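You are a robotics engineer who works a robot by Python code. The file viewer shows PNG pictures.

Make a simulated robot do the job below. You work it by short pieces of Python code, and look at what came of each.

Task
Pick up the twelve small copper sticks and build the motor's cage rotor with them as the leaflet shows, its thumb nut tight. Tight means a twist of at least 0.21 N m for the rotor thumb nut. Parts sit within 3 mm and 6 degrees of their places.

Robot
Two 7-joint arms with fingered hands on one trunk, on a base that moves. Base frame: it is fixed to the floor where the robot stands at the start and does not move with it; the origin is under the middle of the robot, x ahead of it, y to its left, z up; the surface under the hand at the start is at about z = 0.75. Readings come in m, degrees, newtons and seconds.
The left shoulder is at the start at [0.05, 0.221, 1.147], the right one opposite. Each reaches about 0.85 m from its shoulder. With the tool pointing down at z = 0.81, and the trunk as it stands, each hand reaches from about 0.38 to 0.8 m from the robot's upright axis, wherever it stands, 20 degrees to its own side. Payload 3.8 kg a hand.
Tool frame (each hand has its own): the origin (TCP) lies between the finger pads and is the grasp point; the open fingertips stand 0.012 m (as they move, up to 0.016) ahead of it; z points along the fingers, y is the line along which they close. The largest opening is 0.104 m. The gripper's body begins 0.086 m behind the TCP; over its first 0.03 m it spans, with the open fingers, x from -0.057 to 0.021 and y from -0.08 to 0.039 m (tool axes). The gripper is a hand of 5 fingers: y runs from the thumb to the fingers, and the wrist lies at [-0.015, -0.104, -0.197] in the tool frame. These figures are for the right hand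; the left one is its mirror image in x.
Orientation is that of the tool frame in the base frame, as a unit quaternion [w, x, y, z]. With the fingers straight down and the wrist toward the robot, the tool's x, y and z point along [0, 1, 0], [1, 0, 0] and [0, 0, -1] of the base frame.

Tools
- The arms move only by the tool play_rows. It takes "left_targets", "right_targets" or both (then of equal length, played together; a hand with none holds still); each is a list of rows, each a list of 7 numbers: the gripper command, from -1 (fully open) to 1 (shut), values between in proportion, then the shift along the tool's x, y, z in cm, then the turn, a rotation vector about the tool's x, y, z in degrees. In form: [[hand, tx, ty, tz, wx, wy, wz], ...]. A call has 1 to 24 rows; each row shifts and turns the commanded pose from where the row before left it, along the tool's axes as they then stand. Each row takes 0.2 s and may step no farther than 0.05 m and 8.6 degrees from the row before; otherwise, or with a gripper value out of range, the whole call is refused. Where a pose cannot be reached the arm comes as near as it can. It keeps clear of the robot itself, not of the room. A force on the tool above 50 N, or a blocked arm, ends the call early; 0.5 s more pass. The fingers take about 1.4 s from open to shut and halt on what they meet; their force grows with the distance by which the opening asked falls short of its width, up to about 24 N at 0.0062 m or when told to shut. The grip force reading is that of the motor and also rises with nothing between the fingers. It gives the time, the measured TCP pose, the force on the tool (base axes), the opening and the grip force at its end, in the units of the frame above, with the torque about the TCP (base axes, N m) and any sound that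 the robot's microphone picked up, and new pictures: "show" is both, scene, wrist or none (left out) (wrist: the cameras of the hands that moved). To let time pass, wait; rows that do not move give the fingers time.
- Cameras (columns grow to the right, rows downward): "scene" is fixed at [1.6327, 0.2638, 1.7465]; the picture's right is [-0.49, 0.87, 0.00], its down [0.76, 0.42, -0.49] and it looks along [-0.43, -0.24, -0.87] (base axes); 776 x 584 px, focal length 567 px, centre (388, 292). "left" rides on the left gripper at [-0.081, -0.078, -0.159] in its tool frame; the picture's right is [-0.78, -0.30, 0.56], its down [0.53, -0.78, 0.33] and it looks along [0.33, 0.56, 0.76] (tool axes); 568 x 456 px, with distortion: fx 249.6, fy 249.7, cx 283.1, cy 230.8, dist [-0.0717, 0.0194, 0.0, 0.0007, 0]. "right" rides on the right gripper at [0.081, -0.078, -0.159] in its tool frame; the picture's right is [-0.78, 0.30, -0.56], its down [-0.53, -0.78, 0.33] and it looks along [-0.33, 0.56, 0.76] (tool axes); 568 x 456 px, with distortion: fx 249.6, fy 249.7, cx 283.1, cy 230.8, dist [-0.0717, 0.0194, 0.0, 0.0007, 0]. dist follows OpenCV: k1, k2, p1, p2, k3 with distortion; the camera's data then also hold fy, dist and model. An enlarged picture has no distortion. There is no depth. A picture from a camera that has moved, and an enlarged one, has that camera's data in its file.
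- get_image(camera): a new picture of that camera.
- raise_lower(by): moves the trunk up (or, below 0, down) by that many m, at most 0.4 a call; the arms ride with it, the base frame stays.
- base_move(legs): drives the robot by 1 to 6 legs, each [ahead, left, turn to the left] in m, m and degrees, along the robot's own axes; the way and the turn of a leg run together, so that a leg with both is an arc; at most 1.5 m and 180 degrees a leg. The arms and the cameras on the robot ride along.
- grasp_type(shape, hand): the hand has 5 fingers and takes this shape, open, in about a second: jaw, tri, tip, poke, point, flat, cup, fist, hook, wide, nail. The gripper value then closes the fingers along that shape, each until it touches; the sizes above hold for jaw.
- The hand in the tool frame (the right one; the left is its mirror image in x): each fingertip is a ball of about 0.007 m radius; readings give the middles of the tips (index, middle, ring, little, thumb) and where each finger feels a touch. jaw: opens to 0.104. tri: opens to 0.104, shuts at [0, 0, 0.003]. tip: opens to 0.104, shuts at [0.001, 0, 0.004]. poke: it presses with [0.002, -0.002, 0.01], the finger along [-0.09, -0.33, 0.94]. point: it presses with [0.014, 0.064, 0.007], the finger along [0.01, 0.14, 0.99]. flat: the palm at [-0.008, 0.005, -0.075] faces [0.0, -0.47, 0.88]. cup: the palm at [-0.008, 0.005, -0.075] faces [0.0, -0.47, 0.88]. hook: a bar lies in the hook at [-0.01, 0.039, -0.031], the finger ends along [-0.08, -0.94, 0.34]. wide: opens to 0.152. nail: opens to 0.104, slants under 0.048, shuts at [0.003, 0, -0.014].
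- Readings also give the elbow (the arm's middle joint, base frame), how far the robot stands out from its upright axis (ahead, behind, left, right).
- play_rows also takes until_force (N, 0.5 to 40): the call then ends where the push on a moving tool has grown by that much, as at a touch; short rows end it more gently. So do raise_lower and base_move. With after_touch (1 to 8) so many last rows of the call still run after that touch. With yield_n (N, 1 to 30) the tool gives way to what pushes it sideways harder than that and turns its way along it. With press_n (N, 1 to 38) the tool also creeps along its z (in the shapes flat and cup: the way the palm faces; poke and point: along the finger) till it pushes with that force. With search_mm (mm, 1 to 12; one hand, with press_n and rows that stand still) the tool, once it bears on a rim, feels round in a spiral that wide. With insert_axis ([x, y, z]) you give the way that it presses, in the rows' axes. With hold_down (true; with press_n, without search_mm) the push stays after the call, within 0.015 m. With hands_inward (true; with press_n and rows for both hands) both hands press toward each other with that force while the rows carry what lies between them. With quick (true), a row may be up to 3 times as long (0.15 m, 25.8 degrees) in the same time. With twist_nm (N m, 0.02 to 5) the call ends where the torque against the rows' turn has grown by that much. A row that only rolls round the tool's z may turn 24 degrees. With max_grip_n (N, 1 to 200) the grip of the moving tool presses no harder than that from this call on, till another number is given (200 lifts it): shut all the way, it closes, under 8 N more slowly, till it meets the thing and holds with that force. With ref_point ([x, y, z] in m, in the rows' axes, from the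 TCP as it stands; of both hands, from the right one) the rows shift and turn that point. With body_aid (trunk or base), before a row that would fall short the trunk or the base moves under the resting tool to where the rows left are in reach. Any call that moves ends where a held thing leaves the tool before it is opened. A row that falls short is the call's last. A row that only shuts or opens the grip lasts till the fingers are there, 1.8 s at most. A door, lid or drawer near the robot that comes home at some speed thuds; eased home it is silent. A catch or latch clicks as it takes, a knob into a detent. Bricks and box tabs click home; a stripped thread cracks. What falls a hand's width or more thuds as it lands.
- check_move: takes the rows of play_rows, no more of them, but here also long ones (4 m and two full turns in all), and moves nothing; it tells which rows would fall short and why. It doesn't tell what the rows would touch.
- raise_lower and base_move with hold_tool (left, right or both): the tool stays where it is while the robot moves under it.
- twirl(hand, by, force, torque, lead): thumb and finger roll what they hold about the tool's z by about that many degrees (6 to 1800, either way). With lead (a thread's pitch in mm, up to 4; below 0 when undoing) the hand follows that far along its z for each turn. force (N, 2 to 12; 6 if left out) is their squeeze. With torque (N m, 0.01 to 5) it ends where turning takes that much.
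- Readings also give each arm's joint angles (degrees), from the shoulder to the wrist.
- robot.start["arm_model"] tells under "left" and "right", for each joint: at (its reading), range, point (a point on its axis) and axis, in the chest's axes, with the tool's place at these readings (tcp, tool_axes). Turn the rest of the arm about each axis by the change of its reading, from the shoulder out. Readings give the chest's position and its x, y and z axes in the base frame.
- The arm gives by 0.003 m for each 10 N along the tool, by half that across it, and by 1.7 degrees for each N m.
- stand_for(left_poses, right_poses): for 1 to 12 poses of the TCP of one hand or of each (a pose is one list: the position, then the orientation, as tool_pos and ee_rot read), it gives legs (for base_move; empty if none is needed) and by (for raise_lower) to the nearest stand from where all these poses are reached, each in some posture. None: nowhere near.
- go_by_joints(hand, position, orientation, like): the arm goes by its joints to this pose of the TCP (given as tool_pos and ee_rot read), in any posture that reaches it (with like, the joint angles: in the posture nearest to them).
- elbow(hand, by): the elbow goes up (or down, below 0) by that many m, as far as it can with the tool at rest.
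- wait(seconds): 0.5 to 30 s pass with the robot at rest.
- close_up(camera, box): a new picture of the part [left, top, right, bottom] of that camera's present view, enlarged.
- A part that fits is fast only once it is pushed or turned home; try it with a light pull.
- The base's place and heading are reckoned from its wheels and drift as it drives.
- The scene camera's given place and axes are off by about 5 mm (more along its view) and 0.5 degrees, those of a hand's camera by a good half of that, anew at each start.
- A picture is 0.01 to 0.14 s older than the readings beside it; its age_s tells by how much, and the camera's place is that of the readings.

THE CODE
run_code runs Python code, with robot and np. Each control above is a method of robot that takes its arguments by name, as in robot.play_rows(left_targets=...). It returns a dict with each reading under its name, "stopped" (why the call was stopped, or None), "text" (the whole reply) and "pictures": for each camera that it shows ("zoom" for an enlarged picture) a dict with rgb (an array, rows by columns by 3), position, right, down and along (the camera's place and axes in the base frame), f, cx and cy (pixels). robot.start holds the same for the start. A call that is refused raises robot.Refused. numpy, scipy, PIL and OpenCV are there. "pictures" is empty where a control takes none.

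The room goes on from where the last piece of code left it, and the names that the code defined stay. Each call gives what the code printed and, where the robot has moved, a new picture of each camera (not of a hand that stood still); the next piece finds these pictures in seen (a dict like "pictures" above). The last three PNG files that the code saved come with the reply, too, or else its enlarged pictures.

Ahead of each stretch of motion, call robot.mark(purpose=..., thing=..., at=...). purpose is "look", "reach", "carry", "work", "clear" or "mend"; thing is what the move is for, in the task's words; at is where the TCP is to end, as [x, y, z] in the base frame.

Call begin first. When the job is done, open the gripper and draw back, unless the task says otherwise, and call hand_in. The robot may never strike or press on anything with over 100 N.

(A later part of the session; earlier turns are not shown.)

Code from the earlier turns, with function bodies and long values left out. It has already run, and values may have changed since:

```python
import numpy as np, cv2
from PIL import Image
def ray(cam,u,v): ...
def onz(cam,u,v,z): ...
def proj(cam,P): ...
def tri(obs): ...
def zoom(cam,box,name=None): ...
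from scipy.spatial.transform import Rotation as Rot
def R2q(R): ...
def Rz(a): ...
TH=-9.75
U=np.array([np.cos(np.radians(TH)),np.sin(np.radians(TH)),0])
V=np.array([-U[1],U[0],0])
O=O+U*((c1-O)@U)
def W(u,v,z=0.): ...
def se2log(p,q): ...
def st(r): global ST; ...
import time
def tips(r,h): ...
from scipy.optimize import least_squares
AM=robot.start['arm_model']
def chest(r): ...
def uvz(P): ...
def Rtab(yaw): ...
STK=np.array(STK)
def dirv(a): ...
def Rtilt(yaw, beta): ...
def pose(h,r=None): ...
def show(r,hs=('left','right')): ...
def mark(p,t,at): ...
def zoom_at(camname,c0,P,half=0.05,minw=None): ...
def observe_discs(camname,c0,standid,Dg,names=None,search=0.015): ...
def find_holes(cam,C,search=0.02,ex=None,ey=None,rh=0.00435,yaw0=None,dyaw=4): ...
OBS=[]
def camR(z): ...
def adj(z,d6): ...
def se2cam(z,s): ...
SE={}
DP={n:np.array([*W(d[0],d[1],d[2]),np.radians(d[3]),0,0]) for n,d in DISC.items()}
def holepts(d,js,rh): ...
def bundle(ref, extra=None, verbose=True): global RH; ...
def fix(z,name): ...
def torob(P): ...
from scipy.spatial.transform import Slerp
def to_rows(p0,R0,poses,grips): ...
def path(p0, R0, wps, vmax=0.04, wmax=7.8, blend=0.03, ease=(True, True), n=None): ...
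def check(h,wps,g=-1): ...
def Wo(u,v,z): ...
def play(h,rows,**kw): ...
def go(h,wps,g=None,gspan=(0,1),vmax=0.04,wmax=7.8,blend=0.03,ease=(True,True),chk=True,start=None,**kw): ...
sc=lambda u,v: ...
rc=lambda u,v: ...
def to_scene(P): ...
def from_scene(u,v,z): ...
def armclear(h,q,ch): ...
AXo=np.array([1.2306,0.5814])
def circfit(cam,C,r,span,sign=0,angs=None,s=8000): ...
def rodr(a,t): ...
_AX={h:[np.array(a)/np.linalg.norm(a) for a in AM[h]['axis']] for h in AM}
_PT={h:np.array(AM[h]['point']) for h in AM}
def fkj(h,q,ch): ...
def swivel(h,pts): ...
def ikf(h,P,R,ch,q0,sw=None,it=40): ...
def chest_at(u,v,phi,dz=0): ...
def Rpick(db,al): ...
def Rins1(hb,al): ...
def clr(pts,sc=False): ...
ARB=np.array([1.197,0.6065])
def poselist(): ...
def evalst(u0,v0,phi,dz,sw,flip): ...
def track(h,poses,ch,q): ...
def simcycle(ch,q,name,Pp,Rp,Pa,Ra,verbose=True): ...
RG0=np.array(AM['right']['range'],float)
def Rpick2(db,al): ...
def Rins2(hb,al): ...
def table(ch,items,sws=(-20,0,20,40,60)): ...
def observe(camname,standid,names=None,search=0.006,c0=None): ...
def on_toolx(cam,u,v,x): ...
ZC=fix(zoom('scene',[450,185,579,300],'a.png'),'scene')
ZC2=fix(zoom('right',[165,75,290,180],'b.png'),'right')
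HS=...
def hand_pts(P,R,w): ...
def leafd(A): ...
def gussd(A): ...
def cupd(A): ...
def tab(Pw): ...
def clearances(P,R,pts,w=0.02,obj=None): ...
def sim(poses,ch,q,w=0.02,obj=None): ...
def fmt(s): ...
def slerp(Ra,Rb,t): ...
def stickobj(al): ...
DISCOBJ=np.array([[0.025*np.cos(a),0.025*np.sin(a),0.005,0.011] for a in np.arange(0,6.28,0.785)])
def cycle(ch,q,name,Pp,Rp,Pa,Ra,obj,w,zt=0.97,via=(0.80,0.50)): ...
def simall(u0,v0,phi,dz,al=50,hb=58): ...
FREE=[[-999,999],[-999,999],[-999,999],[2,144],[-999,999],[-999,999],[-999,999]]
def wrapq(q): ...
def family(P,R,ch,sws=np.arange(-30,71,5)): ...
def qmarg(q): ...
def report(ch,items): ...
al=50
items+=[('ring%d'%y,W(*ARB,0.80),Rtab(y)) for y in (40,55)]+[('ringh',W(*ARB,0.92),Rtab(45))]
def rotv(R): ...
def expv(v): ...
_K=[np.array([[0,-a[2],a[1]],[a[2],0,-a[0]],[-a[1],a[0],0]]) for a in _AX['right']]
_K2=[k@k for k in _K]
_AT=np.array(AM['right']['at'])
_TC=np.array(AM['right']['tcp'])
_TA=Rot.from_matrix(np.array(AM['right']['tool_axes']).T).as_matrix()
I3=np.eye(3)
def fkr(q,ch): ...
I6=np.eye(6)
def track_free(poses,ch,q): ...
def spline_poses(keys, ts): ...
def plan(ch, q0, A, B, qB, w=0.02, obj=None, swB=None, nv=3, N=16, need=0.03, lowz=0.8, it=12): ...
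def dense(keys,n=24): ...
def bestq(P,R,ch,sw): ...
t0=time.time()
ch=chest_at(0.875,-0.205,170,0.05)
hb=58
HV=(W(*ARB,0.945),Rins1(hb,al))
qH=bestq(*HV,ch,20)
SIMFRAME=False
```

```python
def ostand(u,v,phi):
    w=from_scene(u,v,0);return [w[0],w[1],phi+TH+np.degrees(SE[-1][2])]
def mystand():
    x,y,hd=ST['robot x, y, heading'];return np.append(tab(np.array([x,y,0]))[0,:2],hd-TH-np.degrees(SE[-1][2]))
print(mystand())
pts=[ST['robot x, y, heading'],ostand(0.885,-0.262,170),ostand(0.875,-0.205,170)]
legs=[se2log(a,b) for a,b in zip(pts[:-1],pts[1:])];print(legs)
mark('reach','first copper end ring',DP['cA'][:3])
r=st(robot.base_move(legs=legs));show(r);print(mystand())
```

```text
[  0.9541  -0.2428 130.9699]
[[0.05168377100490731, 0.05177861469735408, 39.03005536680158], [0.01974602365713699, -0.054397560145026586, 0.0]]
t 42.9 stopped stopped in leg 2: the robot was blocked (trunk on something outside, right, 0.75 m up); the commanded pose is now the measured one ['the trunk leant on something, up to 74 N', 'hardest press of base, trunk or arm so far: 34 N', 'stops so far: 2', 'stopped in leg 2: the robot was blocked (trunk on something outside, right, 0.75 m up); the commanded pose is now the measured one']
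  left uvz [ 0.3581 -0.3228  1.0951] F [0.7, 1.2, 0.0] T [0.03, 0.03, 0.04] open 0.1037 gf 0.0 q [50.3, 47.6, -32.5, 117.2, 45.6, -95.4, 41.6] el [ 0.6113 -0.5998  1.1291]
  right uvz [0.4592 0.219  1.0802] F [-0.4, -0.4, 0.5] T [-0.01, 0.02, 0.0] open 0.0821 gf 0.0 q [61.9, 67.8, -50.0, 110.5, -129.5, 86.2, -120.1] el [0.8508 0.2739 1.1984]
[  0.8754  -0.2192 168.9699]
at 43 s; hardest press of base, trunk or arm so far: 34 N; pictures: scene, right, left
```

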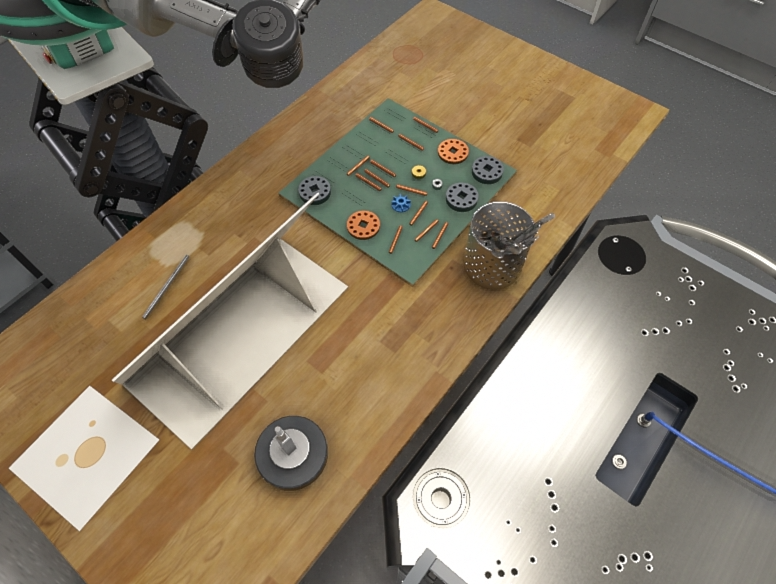

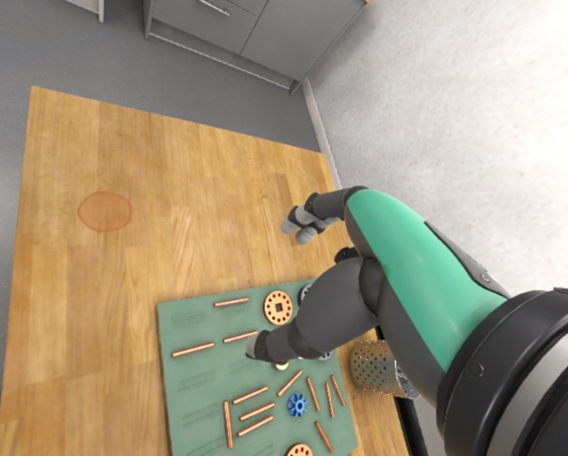

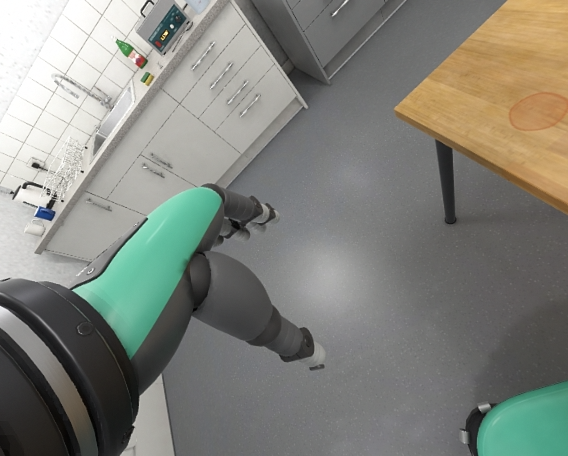

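```python
print(ST['text'])
P5={k:dict(v) for k,v in seen.items()}
n0=len(OBS)
a=observe('scene',-1)
for o in OBS[n0:]:
    o0=[x for x in OBS[:n0] if x['cam']=='scene' and x['name']==o['name']][0]
    js=[j for j in o['px'] if j in o0['px']];z=DP[o['name']][2]
    print(o['name'],np.mean([onz(fix(o['z'],'scene'),*o['px'][j],z)-onz(fix(o0['z'],'scene'),*o0['px'][j],z) for j in js],0)*1000)
del OBS[n0:]
b=observe('right',3,names=['cA','cB','gA','gB'],search=0.016)
Image.fromarray(np.vstack([a,b])).save('a.png')
zoom('scene',[0,0,320,240],'b.png');
```

```text
clock: 42.9
left_tool_pos: [0.5186, -0.772, 1.0951]
left_ee_rot: [0.001, -0.559, 0.829, 0.0]
left_force: [0.7, 1.2, 0.0]
left_ft_torque: [0.03, 0.03, 0.04]
left_opening: 0.1037
left_gripper_force: 0.0
left_shape: jaw
left_fingertips: [[-0.0057, 0.0587, 0.0031], [0.0111, 0.0594, 0.0033], [0.0285, 0.0599, -0.0006], [0.043, 0.0565, -0.0187], [-0.0002, -0.059, 0.0015]]
left_joint angles: [50.3, 47.6, -32.5, 117.2, 45.6, -95.4, 41.6]
left_elbow: [0.7213, -1.0879, 1.1291]
right_tool_pos: [0.71, -0.2552, 1.0802]
right_ee_rot: [0.003, -0.365, 0.931, 0.002]
right_force: [-0.4, -0.4, 0.5]
right_ft_torque: [-0.01, 0.02, 0.0]
right_opening: 0.0821
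right_gripper_force: 0.0
right_shape: tri
right_fingertips: [[0.0093, 0.0486, 0.0039], [-0.0079, 0.0486, 0.0036], [-0.0251, -0.0068, -0.0547], [-0.0375, -0.0081, -0.0606], [0.0, -0.0494, 0.0024]]
right_joint angles: [61.9, 67.8, -50.0, 110.5, -129.5, 86.2, -120.1]
right_elbow: [1.1053, -0.2674, 1.1984]
the trunk leant on something, up to 74 N
trunk travel left (down, up): [-0.324, 0.133]
robot x, y, heading: [1.0595, -0.7691, 157.9]
stands out: [0.583, 0.383, 0.506, 0.558]
chest position: [1.0754, -0.7721, 1.2536]
chest axes: [[-0.9256, 0.3754, -0.048], [-0.3758, -0.9267, 0.0], [-0.0445, 0.018, 0.9988]]
hardest press of base, trunk or arm so far: 34 N
stops so far: 2
stopped in leg 2: the robot was blocked (trunk on something outside, right, 0.75 m up); the commanded pose is now the measured one
scene gA 12 [0. 0.] 14.0
scene gB 12 [0. 0.] 14.0
scene gC 10 [0. 0.] -9.0
scene cA 12 [0. 0.] 14.0
scene cB 12 [0. 0.] 28.0
gA [ 0.0109 -0.      0.    ]
gB [ 0.0084 -0.0001 -0.    ]
gC [ 0.0251 -0.0081  0.    ]
cA [ 0.0149 -0.0141  0.    ]
cB [ 0.02   -0.0159  0.    ]
right cA 12 [6.3333 2.6667] 13.0
right gA 0 [7.1667 2.1667] 13.0
right gB 1 [ 7.8333 -0.5   ] 16.0
at 43 s; hardest press of base, trunk or arm so far: 34 N; pictures: a.png, b.png
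```

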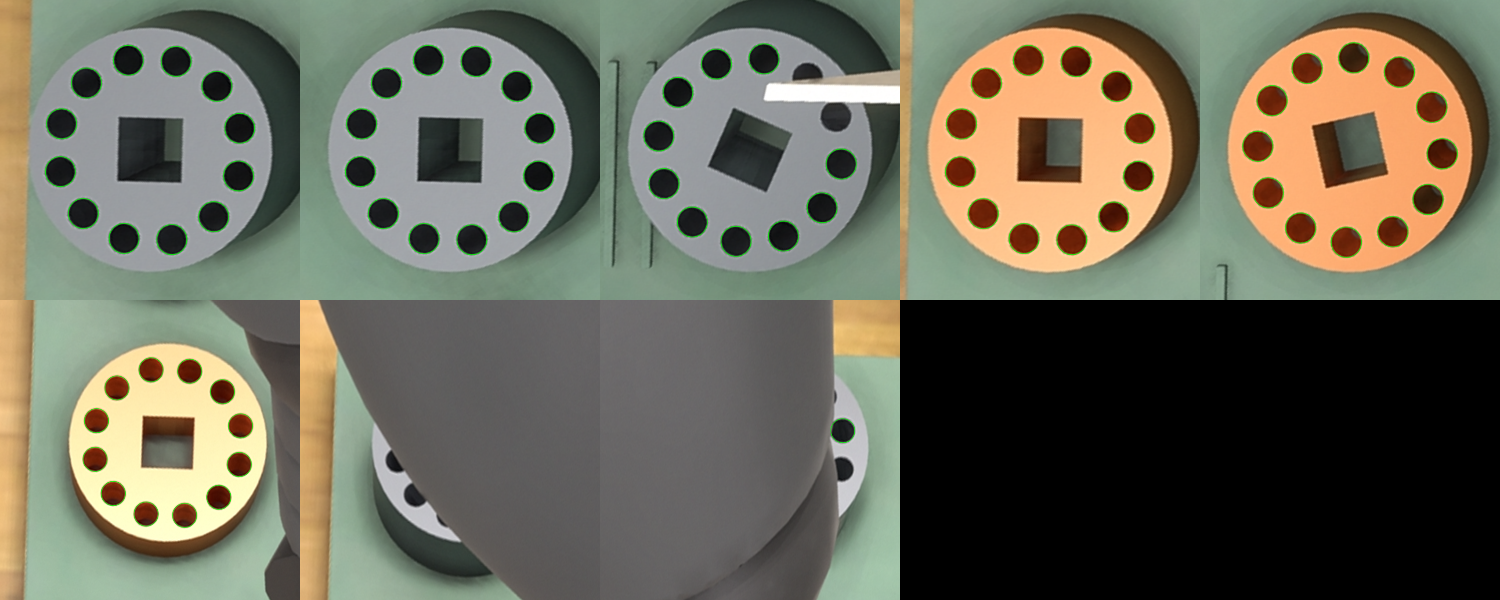

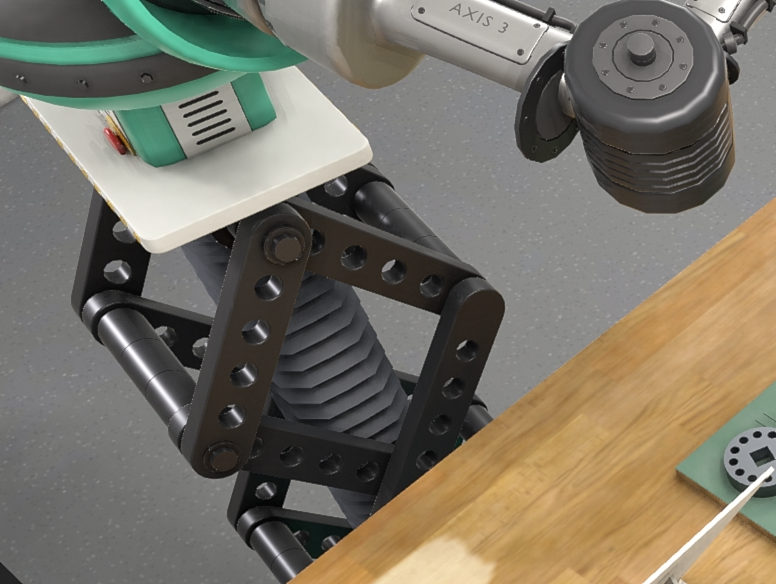

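```python
ZT=fix(zoom('scene',[0,0,320,240]),'scene')
x,y,hd=ST['robot x, y, heading'];Rb=Rz(hd);B0=np.array([x,y,0])-(U*0.0063+V*0.0027)
def on_roby(cam,u,v,yy):
    o,d=ray(cam,u,v);o=Rb.T@(o-B0);d=Rb.T@d;return o+d*(yy-o[1])/d[1]
for yy in (-0.12,-0.14,-0.16,-0.18,-0.2):
    a,b,c=[on_roby(ZT,*p,yy) for p in((478,305),(218,457),(283,243))]
    print(yy,a,b,c,'far rear',on_roby(ZT,88,300,-yy),'front v',tab(B0+Rb@a)[0])
print(tab(onz(ZT,290,583,0.754)),tab(onz(ZT,775,200,0.754)))
```

```text
-0.12 [ 0.1033 -0.12    0.7999] [-0.1704 -0.12    0.7873] [-0.031  -0.12    0.9519] far rear [-0.1802  0.12    0.807 ] front v [ 0.7908 -0.0845  0.7999]
-0.14 [ 0.0976 -0.14    0.818 ] [-0.1709 -0.14    0.8057] [-0.0341 -0.14    0.9671] far rear [-0.18    0.14    0.7924] front v [ 0.8002 -0.0659  0.818 ]
-0.16 [ 0.092  -0.16    0.8361] [-0.1713 -0.16    0.824 ] [-0.0372 -0.16    0.9823] far rear [-0.1798  0.16    0.7778] front v [ 0.8095 -0.0474  0.8361]
-0.18 [ 0.0863 -0.18    0.8542] [-0.1717 -0.18    0.8424] [-0.0403 -0.18    0.9975] far rear [-0.1796  0.18    0.7631] front v [ 0.8189 -0.0288  0.8542]
-0.2 [ 0.0807 -0.2     0.8723] [-0.1721 -0.2     0.8607] [-0.0433 -0.2     1.0127] far rear [-0.1794  0.2     0.7485] front v [ 0.8283 -0.0103  0.8723]
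[[ 1.1    -0.0032  0.754 ]] [[ 0.4665 -0.002   0.754 ]]
at 43 s; hardest press of base, trunk or arm so far: 34 N; pictures: 152_zoom.png
```

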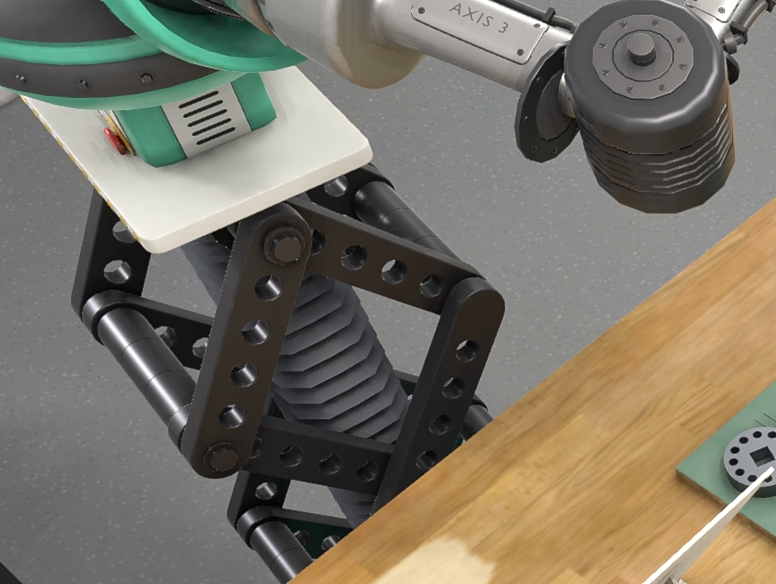

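```python
SIMFRAME=True
items=[('s%d'%i,W(*STK[i,:2],0.771)-dirv(STK[i,2])*0.026,Rpick(STK[i,2],al)) for i in (0,10,8)]
items+=[('ins%d'%hb,W(*ARB,0.895),Rins1(hb,al)) for hb in (55,68)]
items+=[('ring%d_%d'%(y,z*1000),W(*ARB,z),Rtab(y)) for y in (45,60) for z in (0.82,0.84)]+[('nut%d'%y,W(*ARB,0.895),Rtab(y)) for y in (25,100)]
items+=[('gA',W(.46,.514,.774),Rtab(135)),('gC',W(.748,.25,.774),Rtab(110))]
for s in [(0.869,-0.222,169,0.04),(0.89,-0.225,175,0.04),(0.90,-0.225,175,0.05)]:
    print(s);report(chest_at(*s),items)
SIMFRAME=False
```

```text
(0.869, -0.222, 169, 0.04)
s0       sw -30.. 55 [ 34  46 -22  47  -7 -85  42] [  84   51 -140   47   68  -70   68] fore 0.131..0.191 d 0.593
s10      sw  20.. 40 [  76   49 -110   75   65 -109   98] [  92   41 -136   75   82  -98  101] fore 0.201..0.251 d 0.528
s8       sw  40.. 60 [-49  93 -10 125 -25 -70  72] [-60 111  -6 125 -18 -76  89] fore 0.134..0.167 d 0.339
ins55    sw -30.. 50 [ 141  128 -107   46    5  -85  145] [  85  111 -131   46   75  -68  167] fore 0.007..0.054 d 0.594
ins68    sw -30.. 45 [ 137  138 -103   60    5  -79  137] [  81  121 -124   60   62  -60  166] fore -0.001..0.044 d 0.566
ring45_820 sw -30.. 45 [136 132 -99  37  32 -53  43] [ 101  119 -142   37   95  -34   56] fore -0.007..0.020 d 0.608
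ring45_840 sw -30.. 55 [133 133 -96  41  33 -56  43] [  89  118 -140   41  105  -32   56] fore 0.008..0.041 d 0.602
ring60_820 sw -30.. 45 [134 134 -96  37  44 -47  21] [ 100  122 -141   37  110  -27   29] fore -0.009..0.016 d 0.607
ring60_840 sw -30.. 55 [132 135 -94  41  44 -51  22] [  89  121 -141   41  121  -25   28] fore 0.006..0.035 d 0.602
nut25    sw -30.. 70 [129 126 -93  39  26 -71  63] [  67  112 -133   39  118  -45   73] fore 0.054..0.095 d 0.604
nut100   none
gA       sw -30.. 50 [ 38  52 -20  45  47 -44  14] [  91   58 -139   45  116  -17   22] fore 0.126..0.179 d 0.596
gC       sw  25.. 70 [  87  116 -138  139    3  -65  118] [153  63 139 139   4 -62 162] fore 0.177..0.194 d 0.277
(0.89, -0.225, 175, 0.04)
s0       sw -30.. 55 [ 29  49 -14  46  -7 -84  42] [  82   58 -137   46   68  -69   67] fore 0.135..0.193 d 0.594
s10      sw  20.. 45 [  74   55 -107   75   64 -109   97] [  94   46 -142   75   85  -95  101] fore 0.202..0.266 d 0.528
s8       sw  40.. 45 [  78   95 -137  125  -25  -69   72] [ 20  94 -81 125 -24 -71  76] fore 0.137..0.141 d 0.340
ins55    sw -30.. 70 [ 136  131 -100   43    5  -84  145] [  76  110 -142   43   94  -60  166] fore 0.009..0.058 d 0.599
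ins68    sw -30.. 50 [134 141 -98  58   5 -78 136] [  81  125 -128   58   67  -58  166] fore -0.000..0.045 d 0.571
ring45_820 sw -30.. 40 [132 134 -93  32  33 -51  41] [ 105  125 -139   32   93  -36   53] fore -0.005..0.017 d 0.612
ring45_840 sw -30.. 50 [130 136 -91  37  33 -55  42] [  95  124 -140   37  102  -34   54] fore 0.009..0.037 d 0.607
ring60_820 sw -30.. 40 [130 137 -91  33  45 -46  19] [ 104  128 -138   33  108  -29   26] fore -0.007..0.013 d 0.611
ring60_840 sw -30.. 50 [128 138 -89  38  45 -49  21] [  94  127 -140   38  118  -27   26] fore 0.008..0.033 d 0.606
nut25    sw -30.. 65 [125 129 -87  36  27 -70  62] [  79  118 -140   36  114  -47   72] fore 0.056..0.091 d 0.609
nut100   none
gA       sw -30.. 50 [ 32  55 -11  44  47 -43  12] [  89   64 -137   44  118  -17   19] fore 0.131..0.181 d 0.598
gC       sw  25.. 60 [  89  123 -140  138    3  -64  117] [ 12 110 -77 138   3 -62 152] fore 0.182..0.192 d 0.279
(0.9, -0.225, 175, 0.05)
s0       sw -30.. 60 [ 35  46 -20  37  -7 -81  43] [  77   52 -139   37   74  -67   64] fore 0.154..0.203 d 0.607
s10      sw  20.. 45 [  72   51 -106   70   64 -108   96] [  90   43 -139   70   86  -95   99] fore 0.210..0.268 d 0.543
s8       none
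ins55    sw -30.. 50 [ 138  131 -103   43    4  -85  147] [  90  115 -137   43   76  -68  167] fore 0.011..0.054 d 0.598
ins68    sw -30.. 40 [ 135  141 -100   59    4  -79  138] [  88  126 -127   59   58  -63  166] fore 0.001..0.042 d 0.570
ring45_820 sw -30.. 40 [133 135 -95  35  32 -52  44] [ 105  125 -140   35   90  -36   57] fore -0.004..0.019 d 0.610
ring45_840 sw -30.. 50 [131 136 -93  39  32 -55  44] [  94  124 -141   39   99  -34   58] fore 0.010..0.040 d 0.604
ring60_820 sw -30.. 40 [132 138 -93  35  43 -46  22] [ 103  128 -139   35  104  -28   31] fore -0.007..0.015 d 0.609
ring60_840 sw -30.. 50 [130 139 -91  40  43 -50  24] [  94  127 -140   40  113  -26   32] fore 0.008..0.035 d 0.603
nut25    sw -30.. 70 [127 130 -90  38  26 -71  64] [  75  116 -141   38  117  -45   74] fore 0.057..0.095 d 0.606
nut100   none
gA       sw -30.. 55 [ 39  53 -18  35  50 -40  10] [  83   58 -137   35  133  -18    9] fore 0.148..0.189 d 0.609
gC       sw  25.. 70 [  90  118 -142  136    4  -65  119] [156  66 134 136   5 -62 163] fore 0.175..0.194 d 0.291
at 43 s; hardest press of base, trunk or arm so far: 34 N; pictures: none, as the robot has not moved
```

```python
mark('mend','trunk clear of the table edge',pose('right')[0])
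ms=mystand()
leg=se2log(ST['robot x, y, heading'],ostand(ms[0]+0.008,ms[1]-0.004,ms[2]+4));print(leg)
r=st(robot.base_move(legs=[leg]));show(r,['right']);print(mystand())
if not r['stopped']:
    mark('reach','first copper end ring',DP['cA'][:3])
    r=st(robot.raise_lower(by=-0.055,until_force=15));show(r,['right']);print(mystand(),r['chest position'],r['chest axes'],r['stands out'])
```

```text
[-0.008530391590225629, 0.0026953515099059455, 4.0]
t 44.0 stopped None ['hardest press of base, trunk or arm so far: 34 N', 'stops so far: 2']
  right uvz [0.4349 0.1848 1.0777] F [0.8, 0.6, -0.6] T [-0.03, -0.05, 0.0] open 0.0821 gf 0.1 q [61.9, 67.8, -50.0, 110.5, -129.5, 86.2, -120.1] el [0.824  0.2686 1.1998]
[  0.8825  -0.221  172.9699]
t 48.1 stopped None ['hardest press of base, trunk or arm so far: 34 N', 'stops so far: 2']
  right uvz [0.4358 0.1815 1.0246] F [-0.4, -0.7, -0.4] T [-0.01, 0.0, 0.0] open 0.0821 gf 0.0 q [62.1, 69.6, -47.3, 113.5, -128.9, 87.0, -119.4] el [0.8217 0.2724 1.1434]
[  0.8827  -0.2213 172.9699] [1.0711, -0.7732, 1.1973] [[-0.9469, 0.3075, -0.0937], [-0.3089, -0.9511, 0.0], [-0.0891, 0.029, 0.9956]] [0.583, 0.377, 0.488, 0.562]
at 48 s; hardest press of base, trunk or arm so far: 34 N; pictures: scene, right, left
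```

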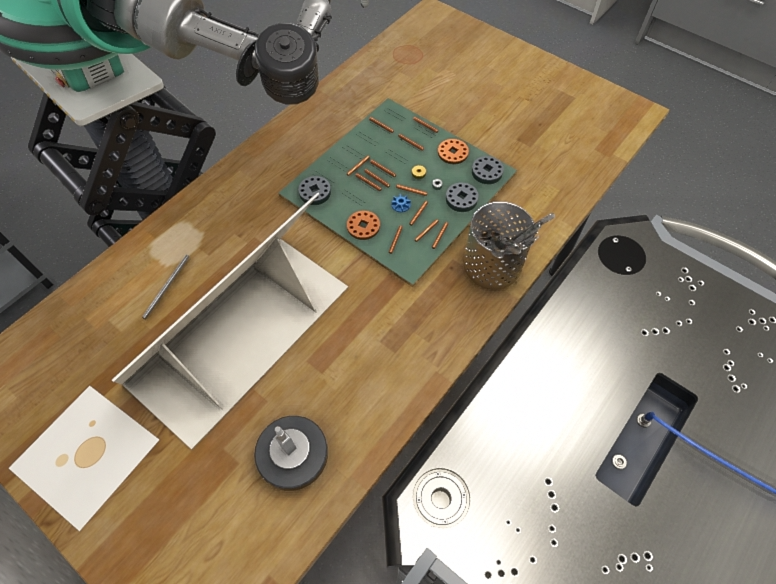

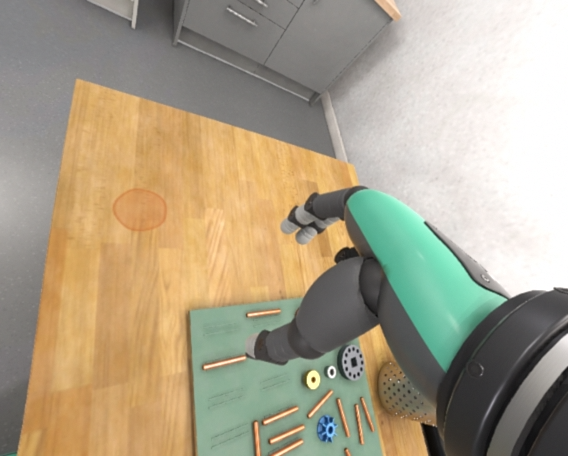

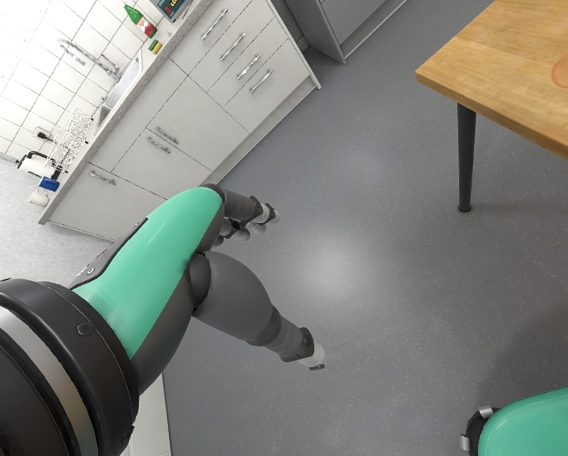

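```python
P6={k:dict(v) for k,v in seen.items()}
a=observe('right',4,names=['gB'],search=0.016)
OBS[:]=[o for o in OBS if o['stand']!=3]
# shift the world to this stand's odometry as a first guess
dd=U*0.007+V*0.002
for n in DP: DP[n][:3]+=dd
SE[2]=np.array([dd[0],dd[1],0]);SE[-1]=SE[-1]+SE[2]
ch=chest(ST);q0=np.array(ST['right_joint angles'])
def jl(q0,q1,ch,n=12,w=0.08):
    P0=fkr(q0,ch)[0];P1=fkr(q1,ch)[0]
    for t in np.linspace(0,1,n+1):
        P,R,pts,_=fkr(q0+(q1-q0)*t,ch);c=clearances(P,R,pts,w);d=P1-P0;s=np.clip((P-P0)@d/(d@d),0,1)
        print('%.2f'%t,tab(P)[0],'off line %.3f'%np.linalg.norm(P-P0-s*d),{k:round(float(v),3) for k,v in c.items()})
PH=DP['cA'][:3]+[0,0,0.10];RH_=Rtab(140)
q1=bestq(PH,RH_,ch,20);print(np.round(q1));jl(q0,q1,ch)
```

```text
right gB 12 [9.     1.8333] 13.0
[ 128.   83. -146.   86.   65.  -38.   52.]
0.00 [0.4061 0.1788 1.0254] off line 0.000 {'fore': 0.148, 'leaf': 0.464, 'cup': 0.316, 'low': 1.014}
0.08 [0.3987 0.1182 1.0097] off line 0.063 {'fore': 0.153, 'leaf': 0.462, 'cup': 0.319, 'low': 0.99}
0.17 [0.392  0.0681 1.0148] off line 0.112 {'fore': 0.158, 'leaf': 0.456, 'cup': 0.322, 'low': 0.984}
0.25 [0.3783 0.0379 1.0362] off line 0.144 {'fore': 0.161, 'leaf': 0.449, 'cup': 0.325, 'low': 0.994}
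0.33 [0.3547 0.0342 1.0644] off line 0.158 {'fore': 0.164, 'leaf': 0.438, 'cup': 0.328, 'low': 1.002}
0.42 [0.3249 0.0595 1.0883] off line 0.157 {'fore': 0.167, 'leaf': 0.426, 'cup': 0.332, 'low': 1.011}
0.50 [0.2969 0.1109 1.0985] off line 0.148 {'fore': 0.168, 'leaf': 0.411, 'cup': 0.335, 'low': 1.024}
0.58 [0.2803 0.1799 1.0897] off line 0.141 {'fore': 0.169, 'leaf': 0.394, 'cup': 0.338, 'low': 1.026}
0.67 [0.2824 0.2549 1.062 ] off line 0.148 {'fore': 0.169, 'leaf': 0.376, 'cup': 0.337, 'low': 0.999}
0.75 [0.3056 0.3235 1.0194] off line 0.143 {'fore': 0.169, 'leaf': 0.356, 'cup': 0.32, 'low': 0.99}
0.83 [0.3474 0.3757 0.9691] off line 0.112 {'fore': 0.167, 'leaf': 0.335, 'cup': 0.291, 'low': 0.947}
0.92 [0.4013 0.4057 0.9185] off line 0.061 {'fore': 0.166, 'leaf': 0.313, 'cup': 0.259, 'low': 0.898}
1.00 [0.4594 0.4125 0.8741] off line 0.000 {'fore': 0.163, 'leaf': 0.291, 'cup': 0.198, 'low': 0.863}
at 48 s; hardest press of base, trunk or arm so far: 34 N; pictures: 156_zoom.png
```

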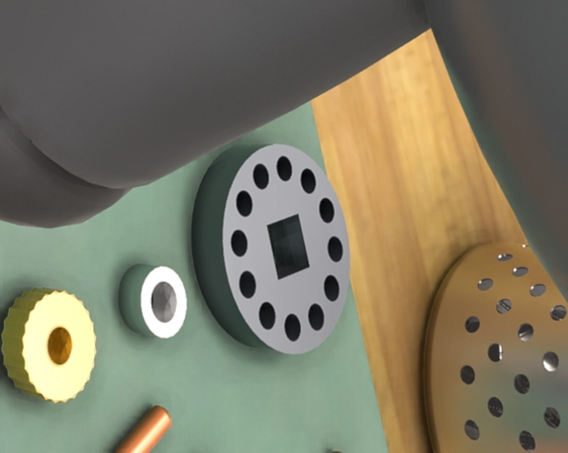

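```python
def solveq(P,R,ch,seed,sw):
    q,e,pts=ikf('right',P,R,ch,seed,sw,100);return q,e
def arb(z): 
    w=from_scene(*ARB_S,z);return w
ARB_S=tab(W(*AXo,0)+dd)[0,:2];print(ARB_S,mystand())
HVr=(arb(0.93),Rtab(45));qHr,e=solveq(*HVr,ch,[90,125,-120,55,80,-45,60],32);print(np.round(qHr),e)
s=sim([(arb(z),Rtab(45)) for z in np.linspace(0.92,0.833,6)],ch,qHr,0.07);print(fmt(s))
Bp=(DP['cA'][:3]+[0,0,0.06],Rtab(140.7));qB,e=solveq(*Bp,ch,[60,75,-84,85,50,-40,60],15);print(np.round(qB),e)
k=plan(ch,qHr,HVr,Bp,qB,0.08,DISCOBJ);s=sim(dense(k),ch,qHr,0.08,DISCOBJ);print(fmt(s),np.round([tab(x[0])[0] for x in k],2).tolist())
PH=DP['cA'][:3]+[0,0,0.09];s=sim([(PH,Rtab(140.7))],ch,s['q']);q1=s['q'];print(fmt(s));jl(q0,q1,ch,8)
```

```text
[1.1966 0.5982] [  0.8757  -0.2235 172.9699]
[  83.  135. -113.   54.   85.  -45.   56.] 5.69099571580239e-05
q[ 100  130 -129   43   82  -38   57] sw  33 err0.000 marg 12(j2) dq  4 fore0.026 leaf0.050 cup0.314
[ 65.  83. -83.  83.  59. -37.  50.] 1.4549770311450829e-05
q[ 75  83 -95  83  60 -36  51] sw  17 err0.000 marg 11(j2) dq  7 fore0.062 leaf0.037 cup0.032 [[1.2, 0.6, 0.93], [1.0, 0.57, 0.89], [0.82, 0.52, 0.87], [0.64, 0.48, 0.85], [0.46, 0.41, 0.83]]
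q[ 78  85 -93  85  62 -40  48] sw  14 err0.000 marg 54(j3) dq  4 fore0.142 leaf0.289 cup0.198
0.00 [0.4061 0.1788 1.0254] off line 0.000 {'fore': 0.148, 'leaf': 0.464, 'cup': 0.316, 'low': 1.014}
0.12 [0.3953 0.0975 1.0097] off line 0.084 {'fore': 0.148, 'leaf': 0.451, 'cup': 0.318, 'low': 0.985}
0.25 [0.3749 0.0493 1.0399] off line 0.134 {'fore': 0.147, 'leaf': 0.436, 'cup': 0.32, 'low': 0.998}
0.38 [0.3363 0.0611 1.0848] off line 0.149 {'fore': 0.146, 'leaf': 0.417, 'cup': 0.322, 'low': 1.011}
0.50 [0.2958 0.1336 1.1053] off line 0.144 {'fore': 0.145, 'leaf': 0.396, 'cup': 0.325, 'low': 1.029}
0.62 [0.281  0.2396 1.0797] off line 0.149 {'fore': 0.144, 'leaf': 0.372, 'cup': 0.326, 'low': 0.999}
0.75 [0.3091 0.339  1.014 ] off line 0.146 {'fore': 0.143, 'leaf': 0.347, 'cup': 0.308, 'low': 0.978}
0.88 [0.3756 0.4002 0.9331] off line 0.089 {'fore': 0.143, 'leaf': 0.319, 'cup': 0.269, 'low': 0.91}
1.00 [0.4594 0.4124 0.8641] off line 0.000 {'fore': 0.142, 'leaf': 0.289, 'cup': 0.198, 'low': 0.853}
at 48 s; hardest press of base, trunk or arm so far: 34 N; pictures: none, as the robot has not moved
```

```python
mark('reach','first copper end ring',DP['cA'][:3])
r=st(robot.go_by_joints(hand='right',position=[float(x) for x in PH],orientation=R2q(Rtab(140.7)),like=[float(x) for x in q1]))
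show(r,['right']);print(r['chest position'],(pose('right')[0]-PH)*1000)
```

```text
t 52.5 stopped None ['hardest press of base, trunk or arm so far: 34 N', 'stops so far: 2']
  right uvz [0.497  0.4141 0.864 ] F [-0.3, 0.2, 0.6] T [-0.04, 0.0, 0.01] open 0.0822 gf 0.0 q [65.4, 85.8, -79.4, 86.1, 60.8, -41.4, 48.1] el [0.8897 0.2867 1.1742]
[1.0708, -0.773, 1.1971] [ 0.5688 -0.7107 -0.1381]
at 53 s; hardest press of base, trunk or arm so far: 34 N; pictures: scene, right
```

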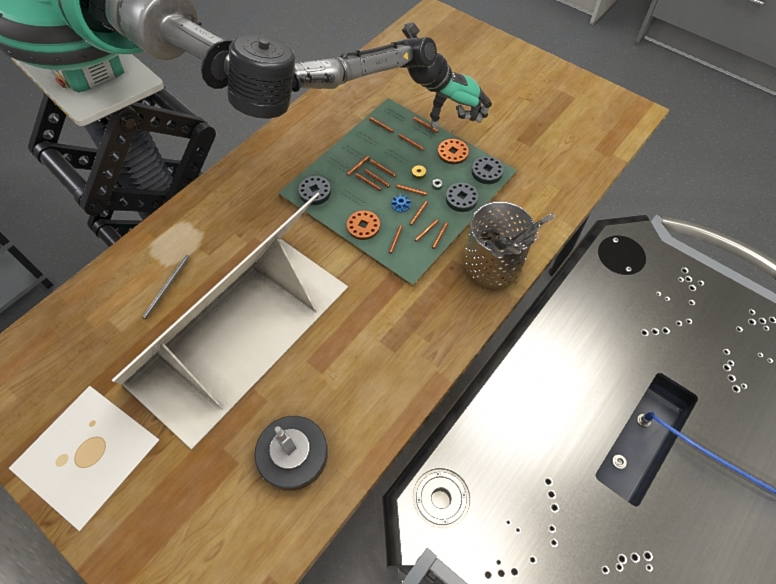

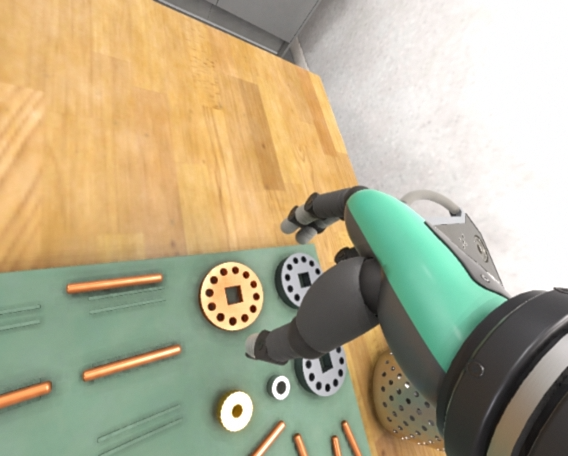

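```python
P7={k:dict(v) for k,v in seen.items()}
a=observe('right',4,names=['cA','gA','gB'],search=0.008)
bundle(4)
Image.fromarray(a).save('a.png')
# sizes of the parts, close up
Zs=fix(zoom('right',[205,350,315,440],'b.png'),'right')
Zt=fix(zoom('right',[60,255,190,390],'c.png'),'right')
```

```text
right cA 12 [0.5 1. ] 13.0
right gA 8 [1.6667 0.3333] 13.0
right gB 7 [ 1.3333 -1.1667] 13.0
scene [-0.     -0.7167 -3.2856] [ 0.2483 -0.2697  0.1499]
left [-1.8363  1.1117 -2.1222] [ 0.1177 -0.0008  0.0007]
right [-2.3255 -1.7283  1.3735] [ 0.2791 -0.0158 -0.3404]
SE {-1: (array([36.5709, -6.9818]), np.float64(-1.9346895149052044)), 2: (array([9.0097, 0.5276]), np.float64(-0.7544260575629611)), 4: (array([0., 0.]), np.float64(0.0))} RH 0.026570028894728658
cA [0.4956 0.4152 0.7732] [12.9755  0.0118 -0.0151]
cB [0.7871 0.3788 0.7732] [27.0498 -0.0003 -0.005 ]
gA [0.4989 0.5104 0.7793] [12.9833  0.0029 -0.0133]
gB [0.5991 0.5069 0.7793] [12.988  -0.0067  0.0013]
gC [0.7784 0.2348 0.7793] [-9.331  -0.0582 -0.0641]
[('sgA', 0.2, [0.1, -0.2]), ('sgB', 0.1, [0.4, 0.2]), ('sgC', 0.2, [-0.2, 0.0]), ('scA', 0.2, [-0.1, -0.2]), ('scB', 0.1, [-0.1, 0.1]), ('rgA', 0.5, [1.3, 0.5]), ('rgB', 0.5, [0.0, 0.9]), ('rgC', 0.4, [-0.6, -0.1]), ('rcA', 0.5, [1.3, -0.1]), ('rcB', 0.3, [-0.4, 0.1]), ('lgA', 0.2, [-0.2, 0.1]), ('lgB', 0.1, [0.3, -0.2]), ('lcA', 0.1, [-0.1, 0.1]), ('rgA', 0.4, [-1.2, 0.5]), ('rgB', 0.3, [-0.8, 0.3]), ('rgC', 0.3, [0.4, -0.7]), ('rcA', 0.4, [-1.1, 0.7]), ('rcB', 0.3, [0.3, -0.2]), ('rgB', 0.4, [-3.1, -0.4]), ('rcA', 0.4, [1.3, 0.4]), ('rgA', 0.6, [2.3, -0.2]), ('rgB', 0.7, [2.7, -0.7])]
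at 53 s; hardest press of base, trunk or arm so far: 34 N; pictures: a.png, b.png, c.png
```

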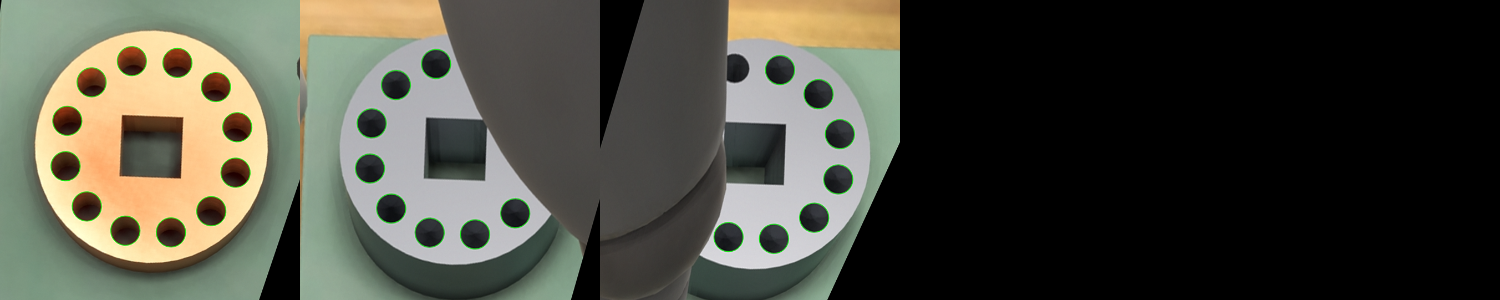

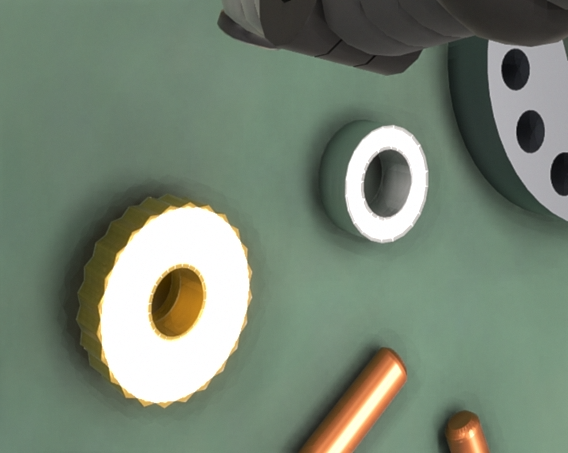

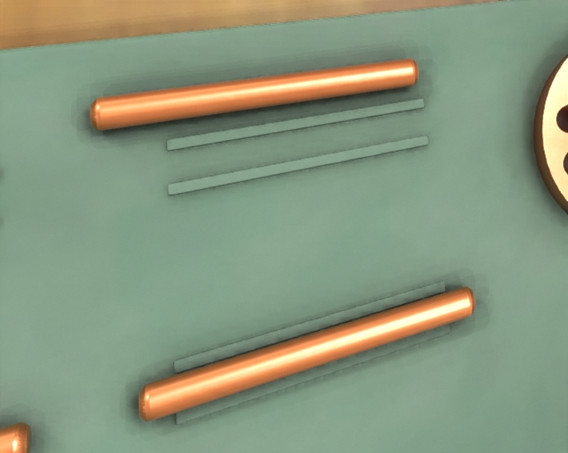

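```python
def disc_fit(z,px,x0,sig_t=0.2,rh=None):
    # 6-dof pose of a disc top from hole pixels in one corrected camera; x0 = [xyz,yaw,tx,ty]
    js=list(px);Q=np.array([px[j] for j in js]);k=np.linalg.norm(x0[:3]-z['position'])/z['f']
    s=least_squares(lambda d:np.concatenate([((proj(z,holepts(d,js,rh or 0.0265))-Q)*k/0.00003).ravel(),d[4:]/sig_t]),x0,x_scale=0.001)
    return s.x,np.sqrt((s.fun[:-2]**2).mean())*0.03
o=[o for o in OBS if o['name']=='cA'][-1]
d,e=disc_fit(fix(o['z'],'right'),o['px'],DP['cA'],0.001);print(uvz(d[:3]),np.degrees(d[3:]),e)
ZM=0.7632
Rp=Rtab(140.7);Pc=np.array([d[0],d[1],0]);Pc=(Pc+DP['cA'][:3]*[1,1,0])/2
r=go('right',[(Pc+[0,0,ZM+0.0145],Rp)],g=-0.75,gspan=(0,0.5),vmax=0.03);show(r,['right']);print(r['right_fingertips'])
r=play('right',[[-0.75,0,0,0.15,0,0,0]]*5,until_force=2.0);show(r,['right']);print(tips(r,'right')[:,2])
Zs=zoom('right',[190,180,370,390],'b.png')
```

```text
[0.4955 0.4146 0.774 ] [12.9661 -0.101   0.0189] 0.01519359050337122
t 53.9 stopped None ["right joints allow a turn about the tool's z of: [100.0, -10.0]", 'hardest press of base, trunk or arm so far: 34 N', 'stops so far: 2']
  right uvz [0.4961 0.4134 0.7783] F [-1.1, -0.4, -0.4] T [-0.01, -0.02, -0.01] open 0.0901 gf 0.0 q [58.0, 77.7, -82.3, 76.4, 54.7, -31.5, 54.7] el [0.8601 0.2823 1.1417]
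[[0.009, 0.0529, 0.0033], [-0.0084, 0.0521, 0.0044], [-0.0251, -0.0068, -0.0547], [-0.0375, -0.0081, -0.0606], [-0.0003, -0.0541, 0.0028]]
t 55.5 stopped stopped in row 5 (right hand): the force on the tool changed by as much as was asked; the commanded pose now lies on the row's line, as far along as the tool got ["right joints allow a turn about the tool's z of: [100.0, -10.0]", 'hardest press of base, trunk or arm so far: 34 N', 'stops so far: 2', "stopped in row 5 (right hand): the force on the tool changed by as much as was asked; the commanded pose now lies on the row's line, as far along as the tool got"]
  right uvz [0.4954 0.4146 0.7737] F [0.0, -0.4, 1.0] T [0.05, 0.05, 0.01] open 0.09 gf 0.1 q [57.4, 77.1, -82.3, 75.5, 54.2, -30.7, 55.0] el [0.8599 0.2812 1.1396]
    right_touch [None, [-0.0106, 0.0538, 0.0122], None, None, None]
[0.7706 0.7696 0.8284 0.8343 0.7707]
at 56 s; hardest press of base, trunk or arm so far: 34 N; pictures: scene, right, b.png
```

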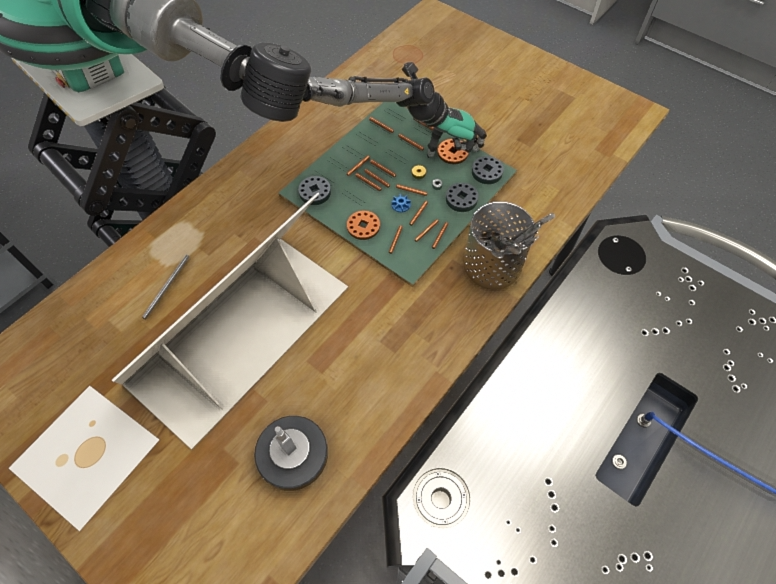

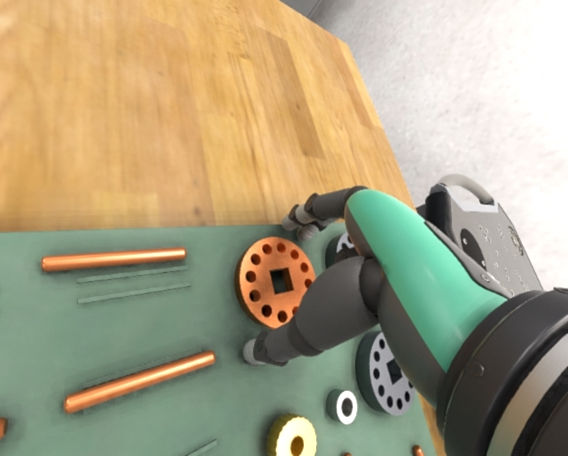

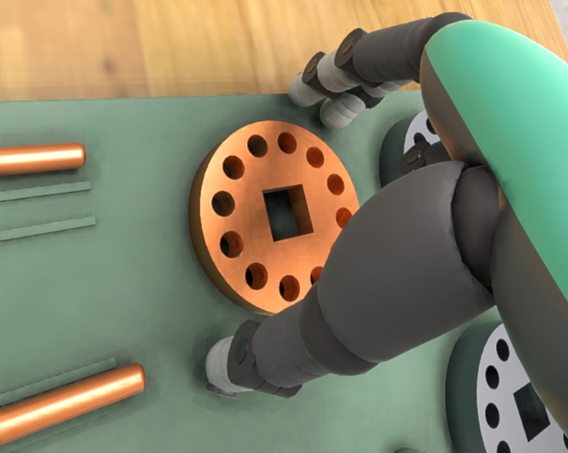

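```python
def held_disc(C,yaw,search=0.006,name='h.png',R=None,dyaw=6):
    c0=robot.get_image(camera='right')['pictures']['right']
    z=fix(zoom_at('right',fix(c0,'right'),C,0.048),'right')
    f=find_holes(z,C,search,yaw0=yaw,dyaw=dyaw);px={j:h[1] for j,h in f['holes'].items()}
    d,e=disc_fit(z,px,np.array([*f['c'],np.radians(f['yaw']),0,0]))
    if name: Image.fromarray(np.hstack([z['rgb'],cv2.resize(f['im'],(z['rgb'].shape[0],)*2)])).save(name)
    return d,e,len(px),z
def disc_T(d):
    # frame of the square hole on the disc's top face
    Rt=Rot.from_rotvec([d[4],d[5],0]).as_matrix();return d[:3],Rt@Rz(TH+np.degrees(d[3])-15)
r=play('right',[[-0.75,0,0,-0.03,0,0,0],[1,0,0,0,0,0,0]],max_grip_n=14);show(r,['right']);print(r['right_fingertips'])
mark('carry','first copper end ring',arb(0.833))
p,R=pose('right')
r=go('right',[(p+[0,0,0.035],Rp)],vmax=0.014);show(r,['right']);print(r['right_fingertips'])
p,R=pose('right')
d,e,n,z=held_disc(p+[0,0,0.0],13);print(n,e,uvz(d[:3]),np.degrees(d[3:]),'in tool',R.T@(d[:3]-p))
```

```text
t 57.4 stopped None ["right joints allow a turn about the tool's z of: [100.0, -10.0]", 'hardest press of base, trunk or arm so far: 34 N', 'stops so far: 2']
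  right uvz [0.496  0.4151 0.7736] F [0.2, 0.6, -0.3] T [0.06, 0.05, 0.02] open 0.0635 gf 14.1 q [57.5, 77.2, -82.3, 75.5, 54.4, -30.8, 54.9] el [0.8599 0.2812 1.1396]
    right_touch [[0.0081, 0.0343, 0.0034], [-0.0077, 0.0344, 0.0037], None, None, [-0.0001, -0.0356, 0.0029]]
[[0.0092, 0.0384, 0.0039], [-0.0087, 0.0392, 0.0041], [-0.0245, -0.0075, -0.0603], [-0.036, -0.0082, -0.0664], [-0.0002, -0.0398, 0.0026]]
t 58.6 stopped None ["right joints allow a turn about the tool's z of: [100.0, -10.0]", 'hardest press of base, trunk or arm so far: 34 N', 'stops so far: 2']
  right uvz [0.4959 0.4154 0.8074] F [0.6, 0.0, -2.5] T [0.03, -0.01, 0.02] open 0.0631 gf 13.9 q [59.5, 80.7, -80.3, 79.8, 57.4, -34.5, 51.2] el [0.8731 0.2836 1.1501]
    right_touch [[0.0083, 0.0333, 0.0045], [-0.0077, 0.0344, 0.0035], None, None, [0.0001, -0.0354, 0.0025]]
[[0.0092, 0.0384, 0.0039], [-0.0087, 0.0392, 0.0041], [-0.0255, -0.0041, -0.0664], [-0.0374, -0.0055, -0.0698], [-0.0002, -0.0398, 0.0026]]
7 0.011090041165204246 [0.4952 0.4162 0.8068] [13.6724 -0.6483  0.5867] in tool [-0.0001  0.0011  0.0006]
at 59 s; hardest press of base, trunk or arm so far: 34 N; pictures: scene, right, h.png
```

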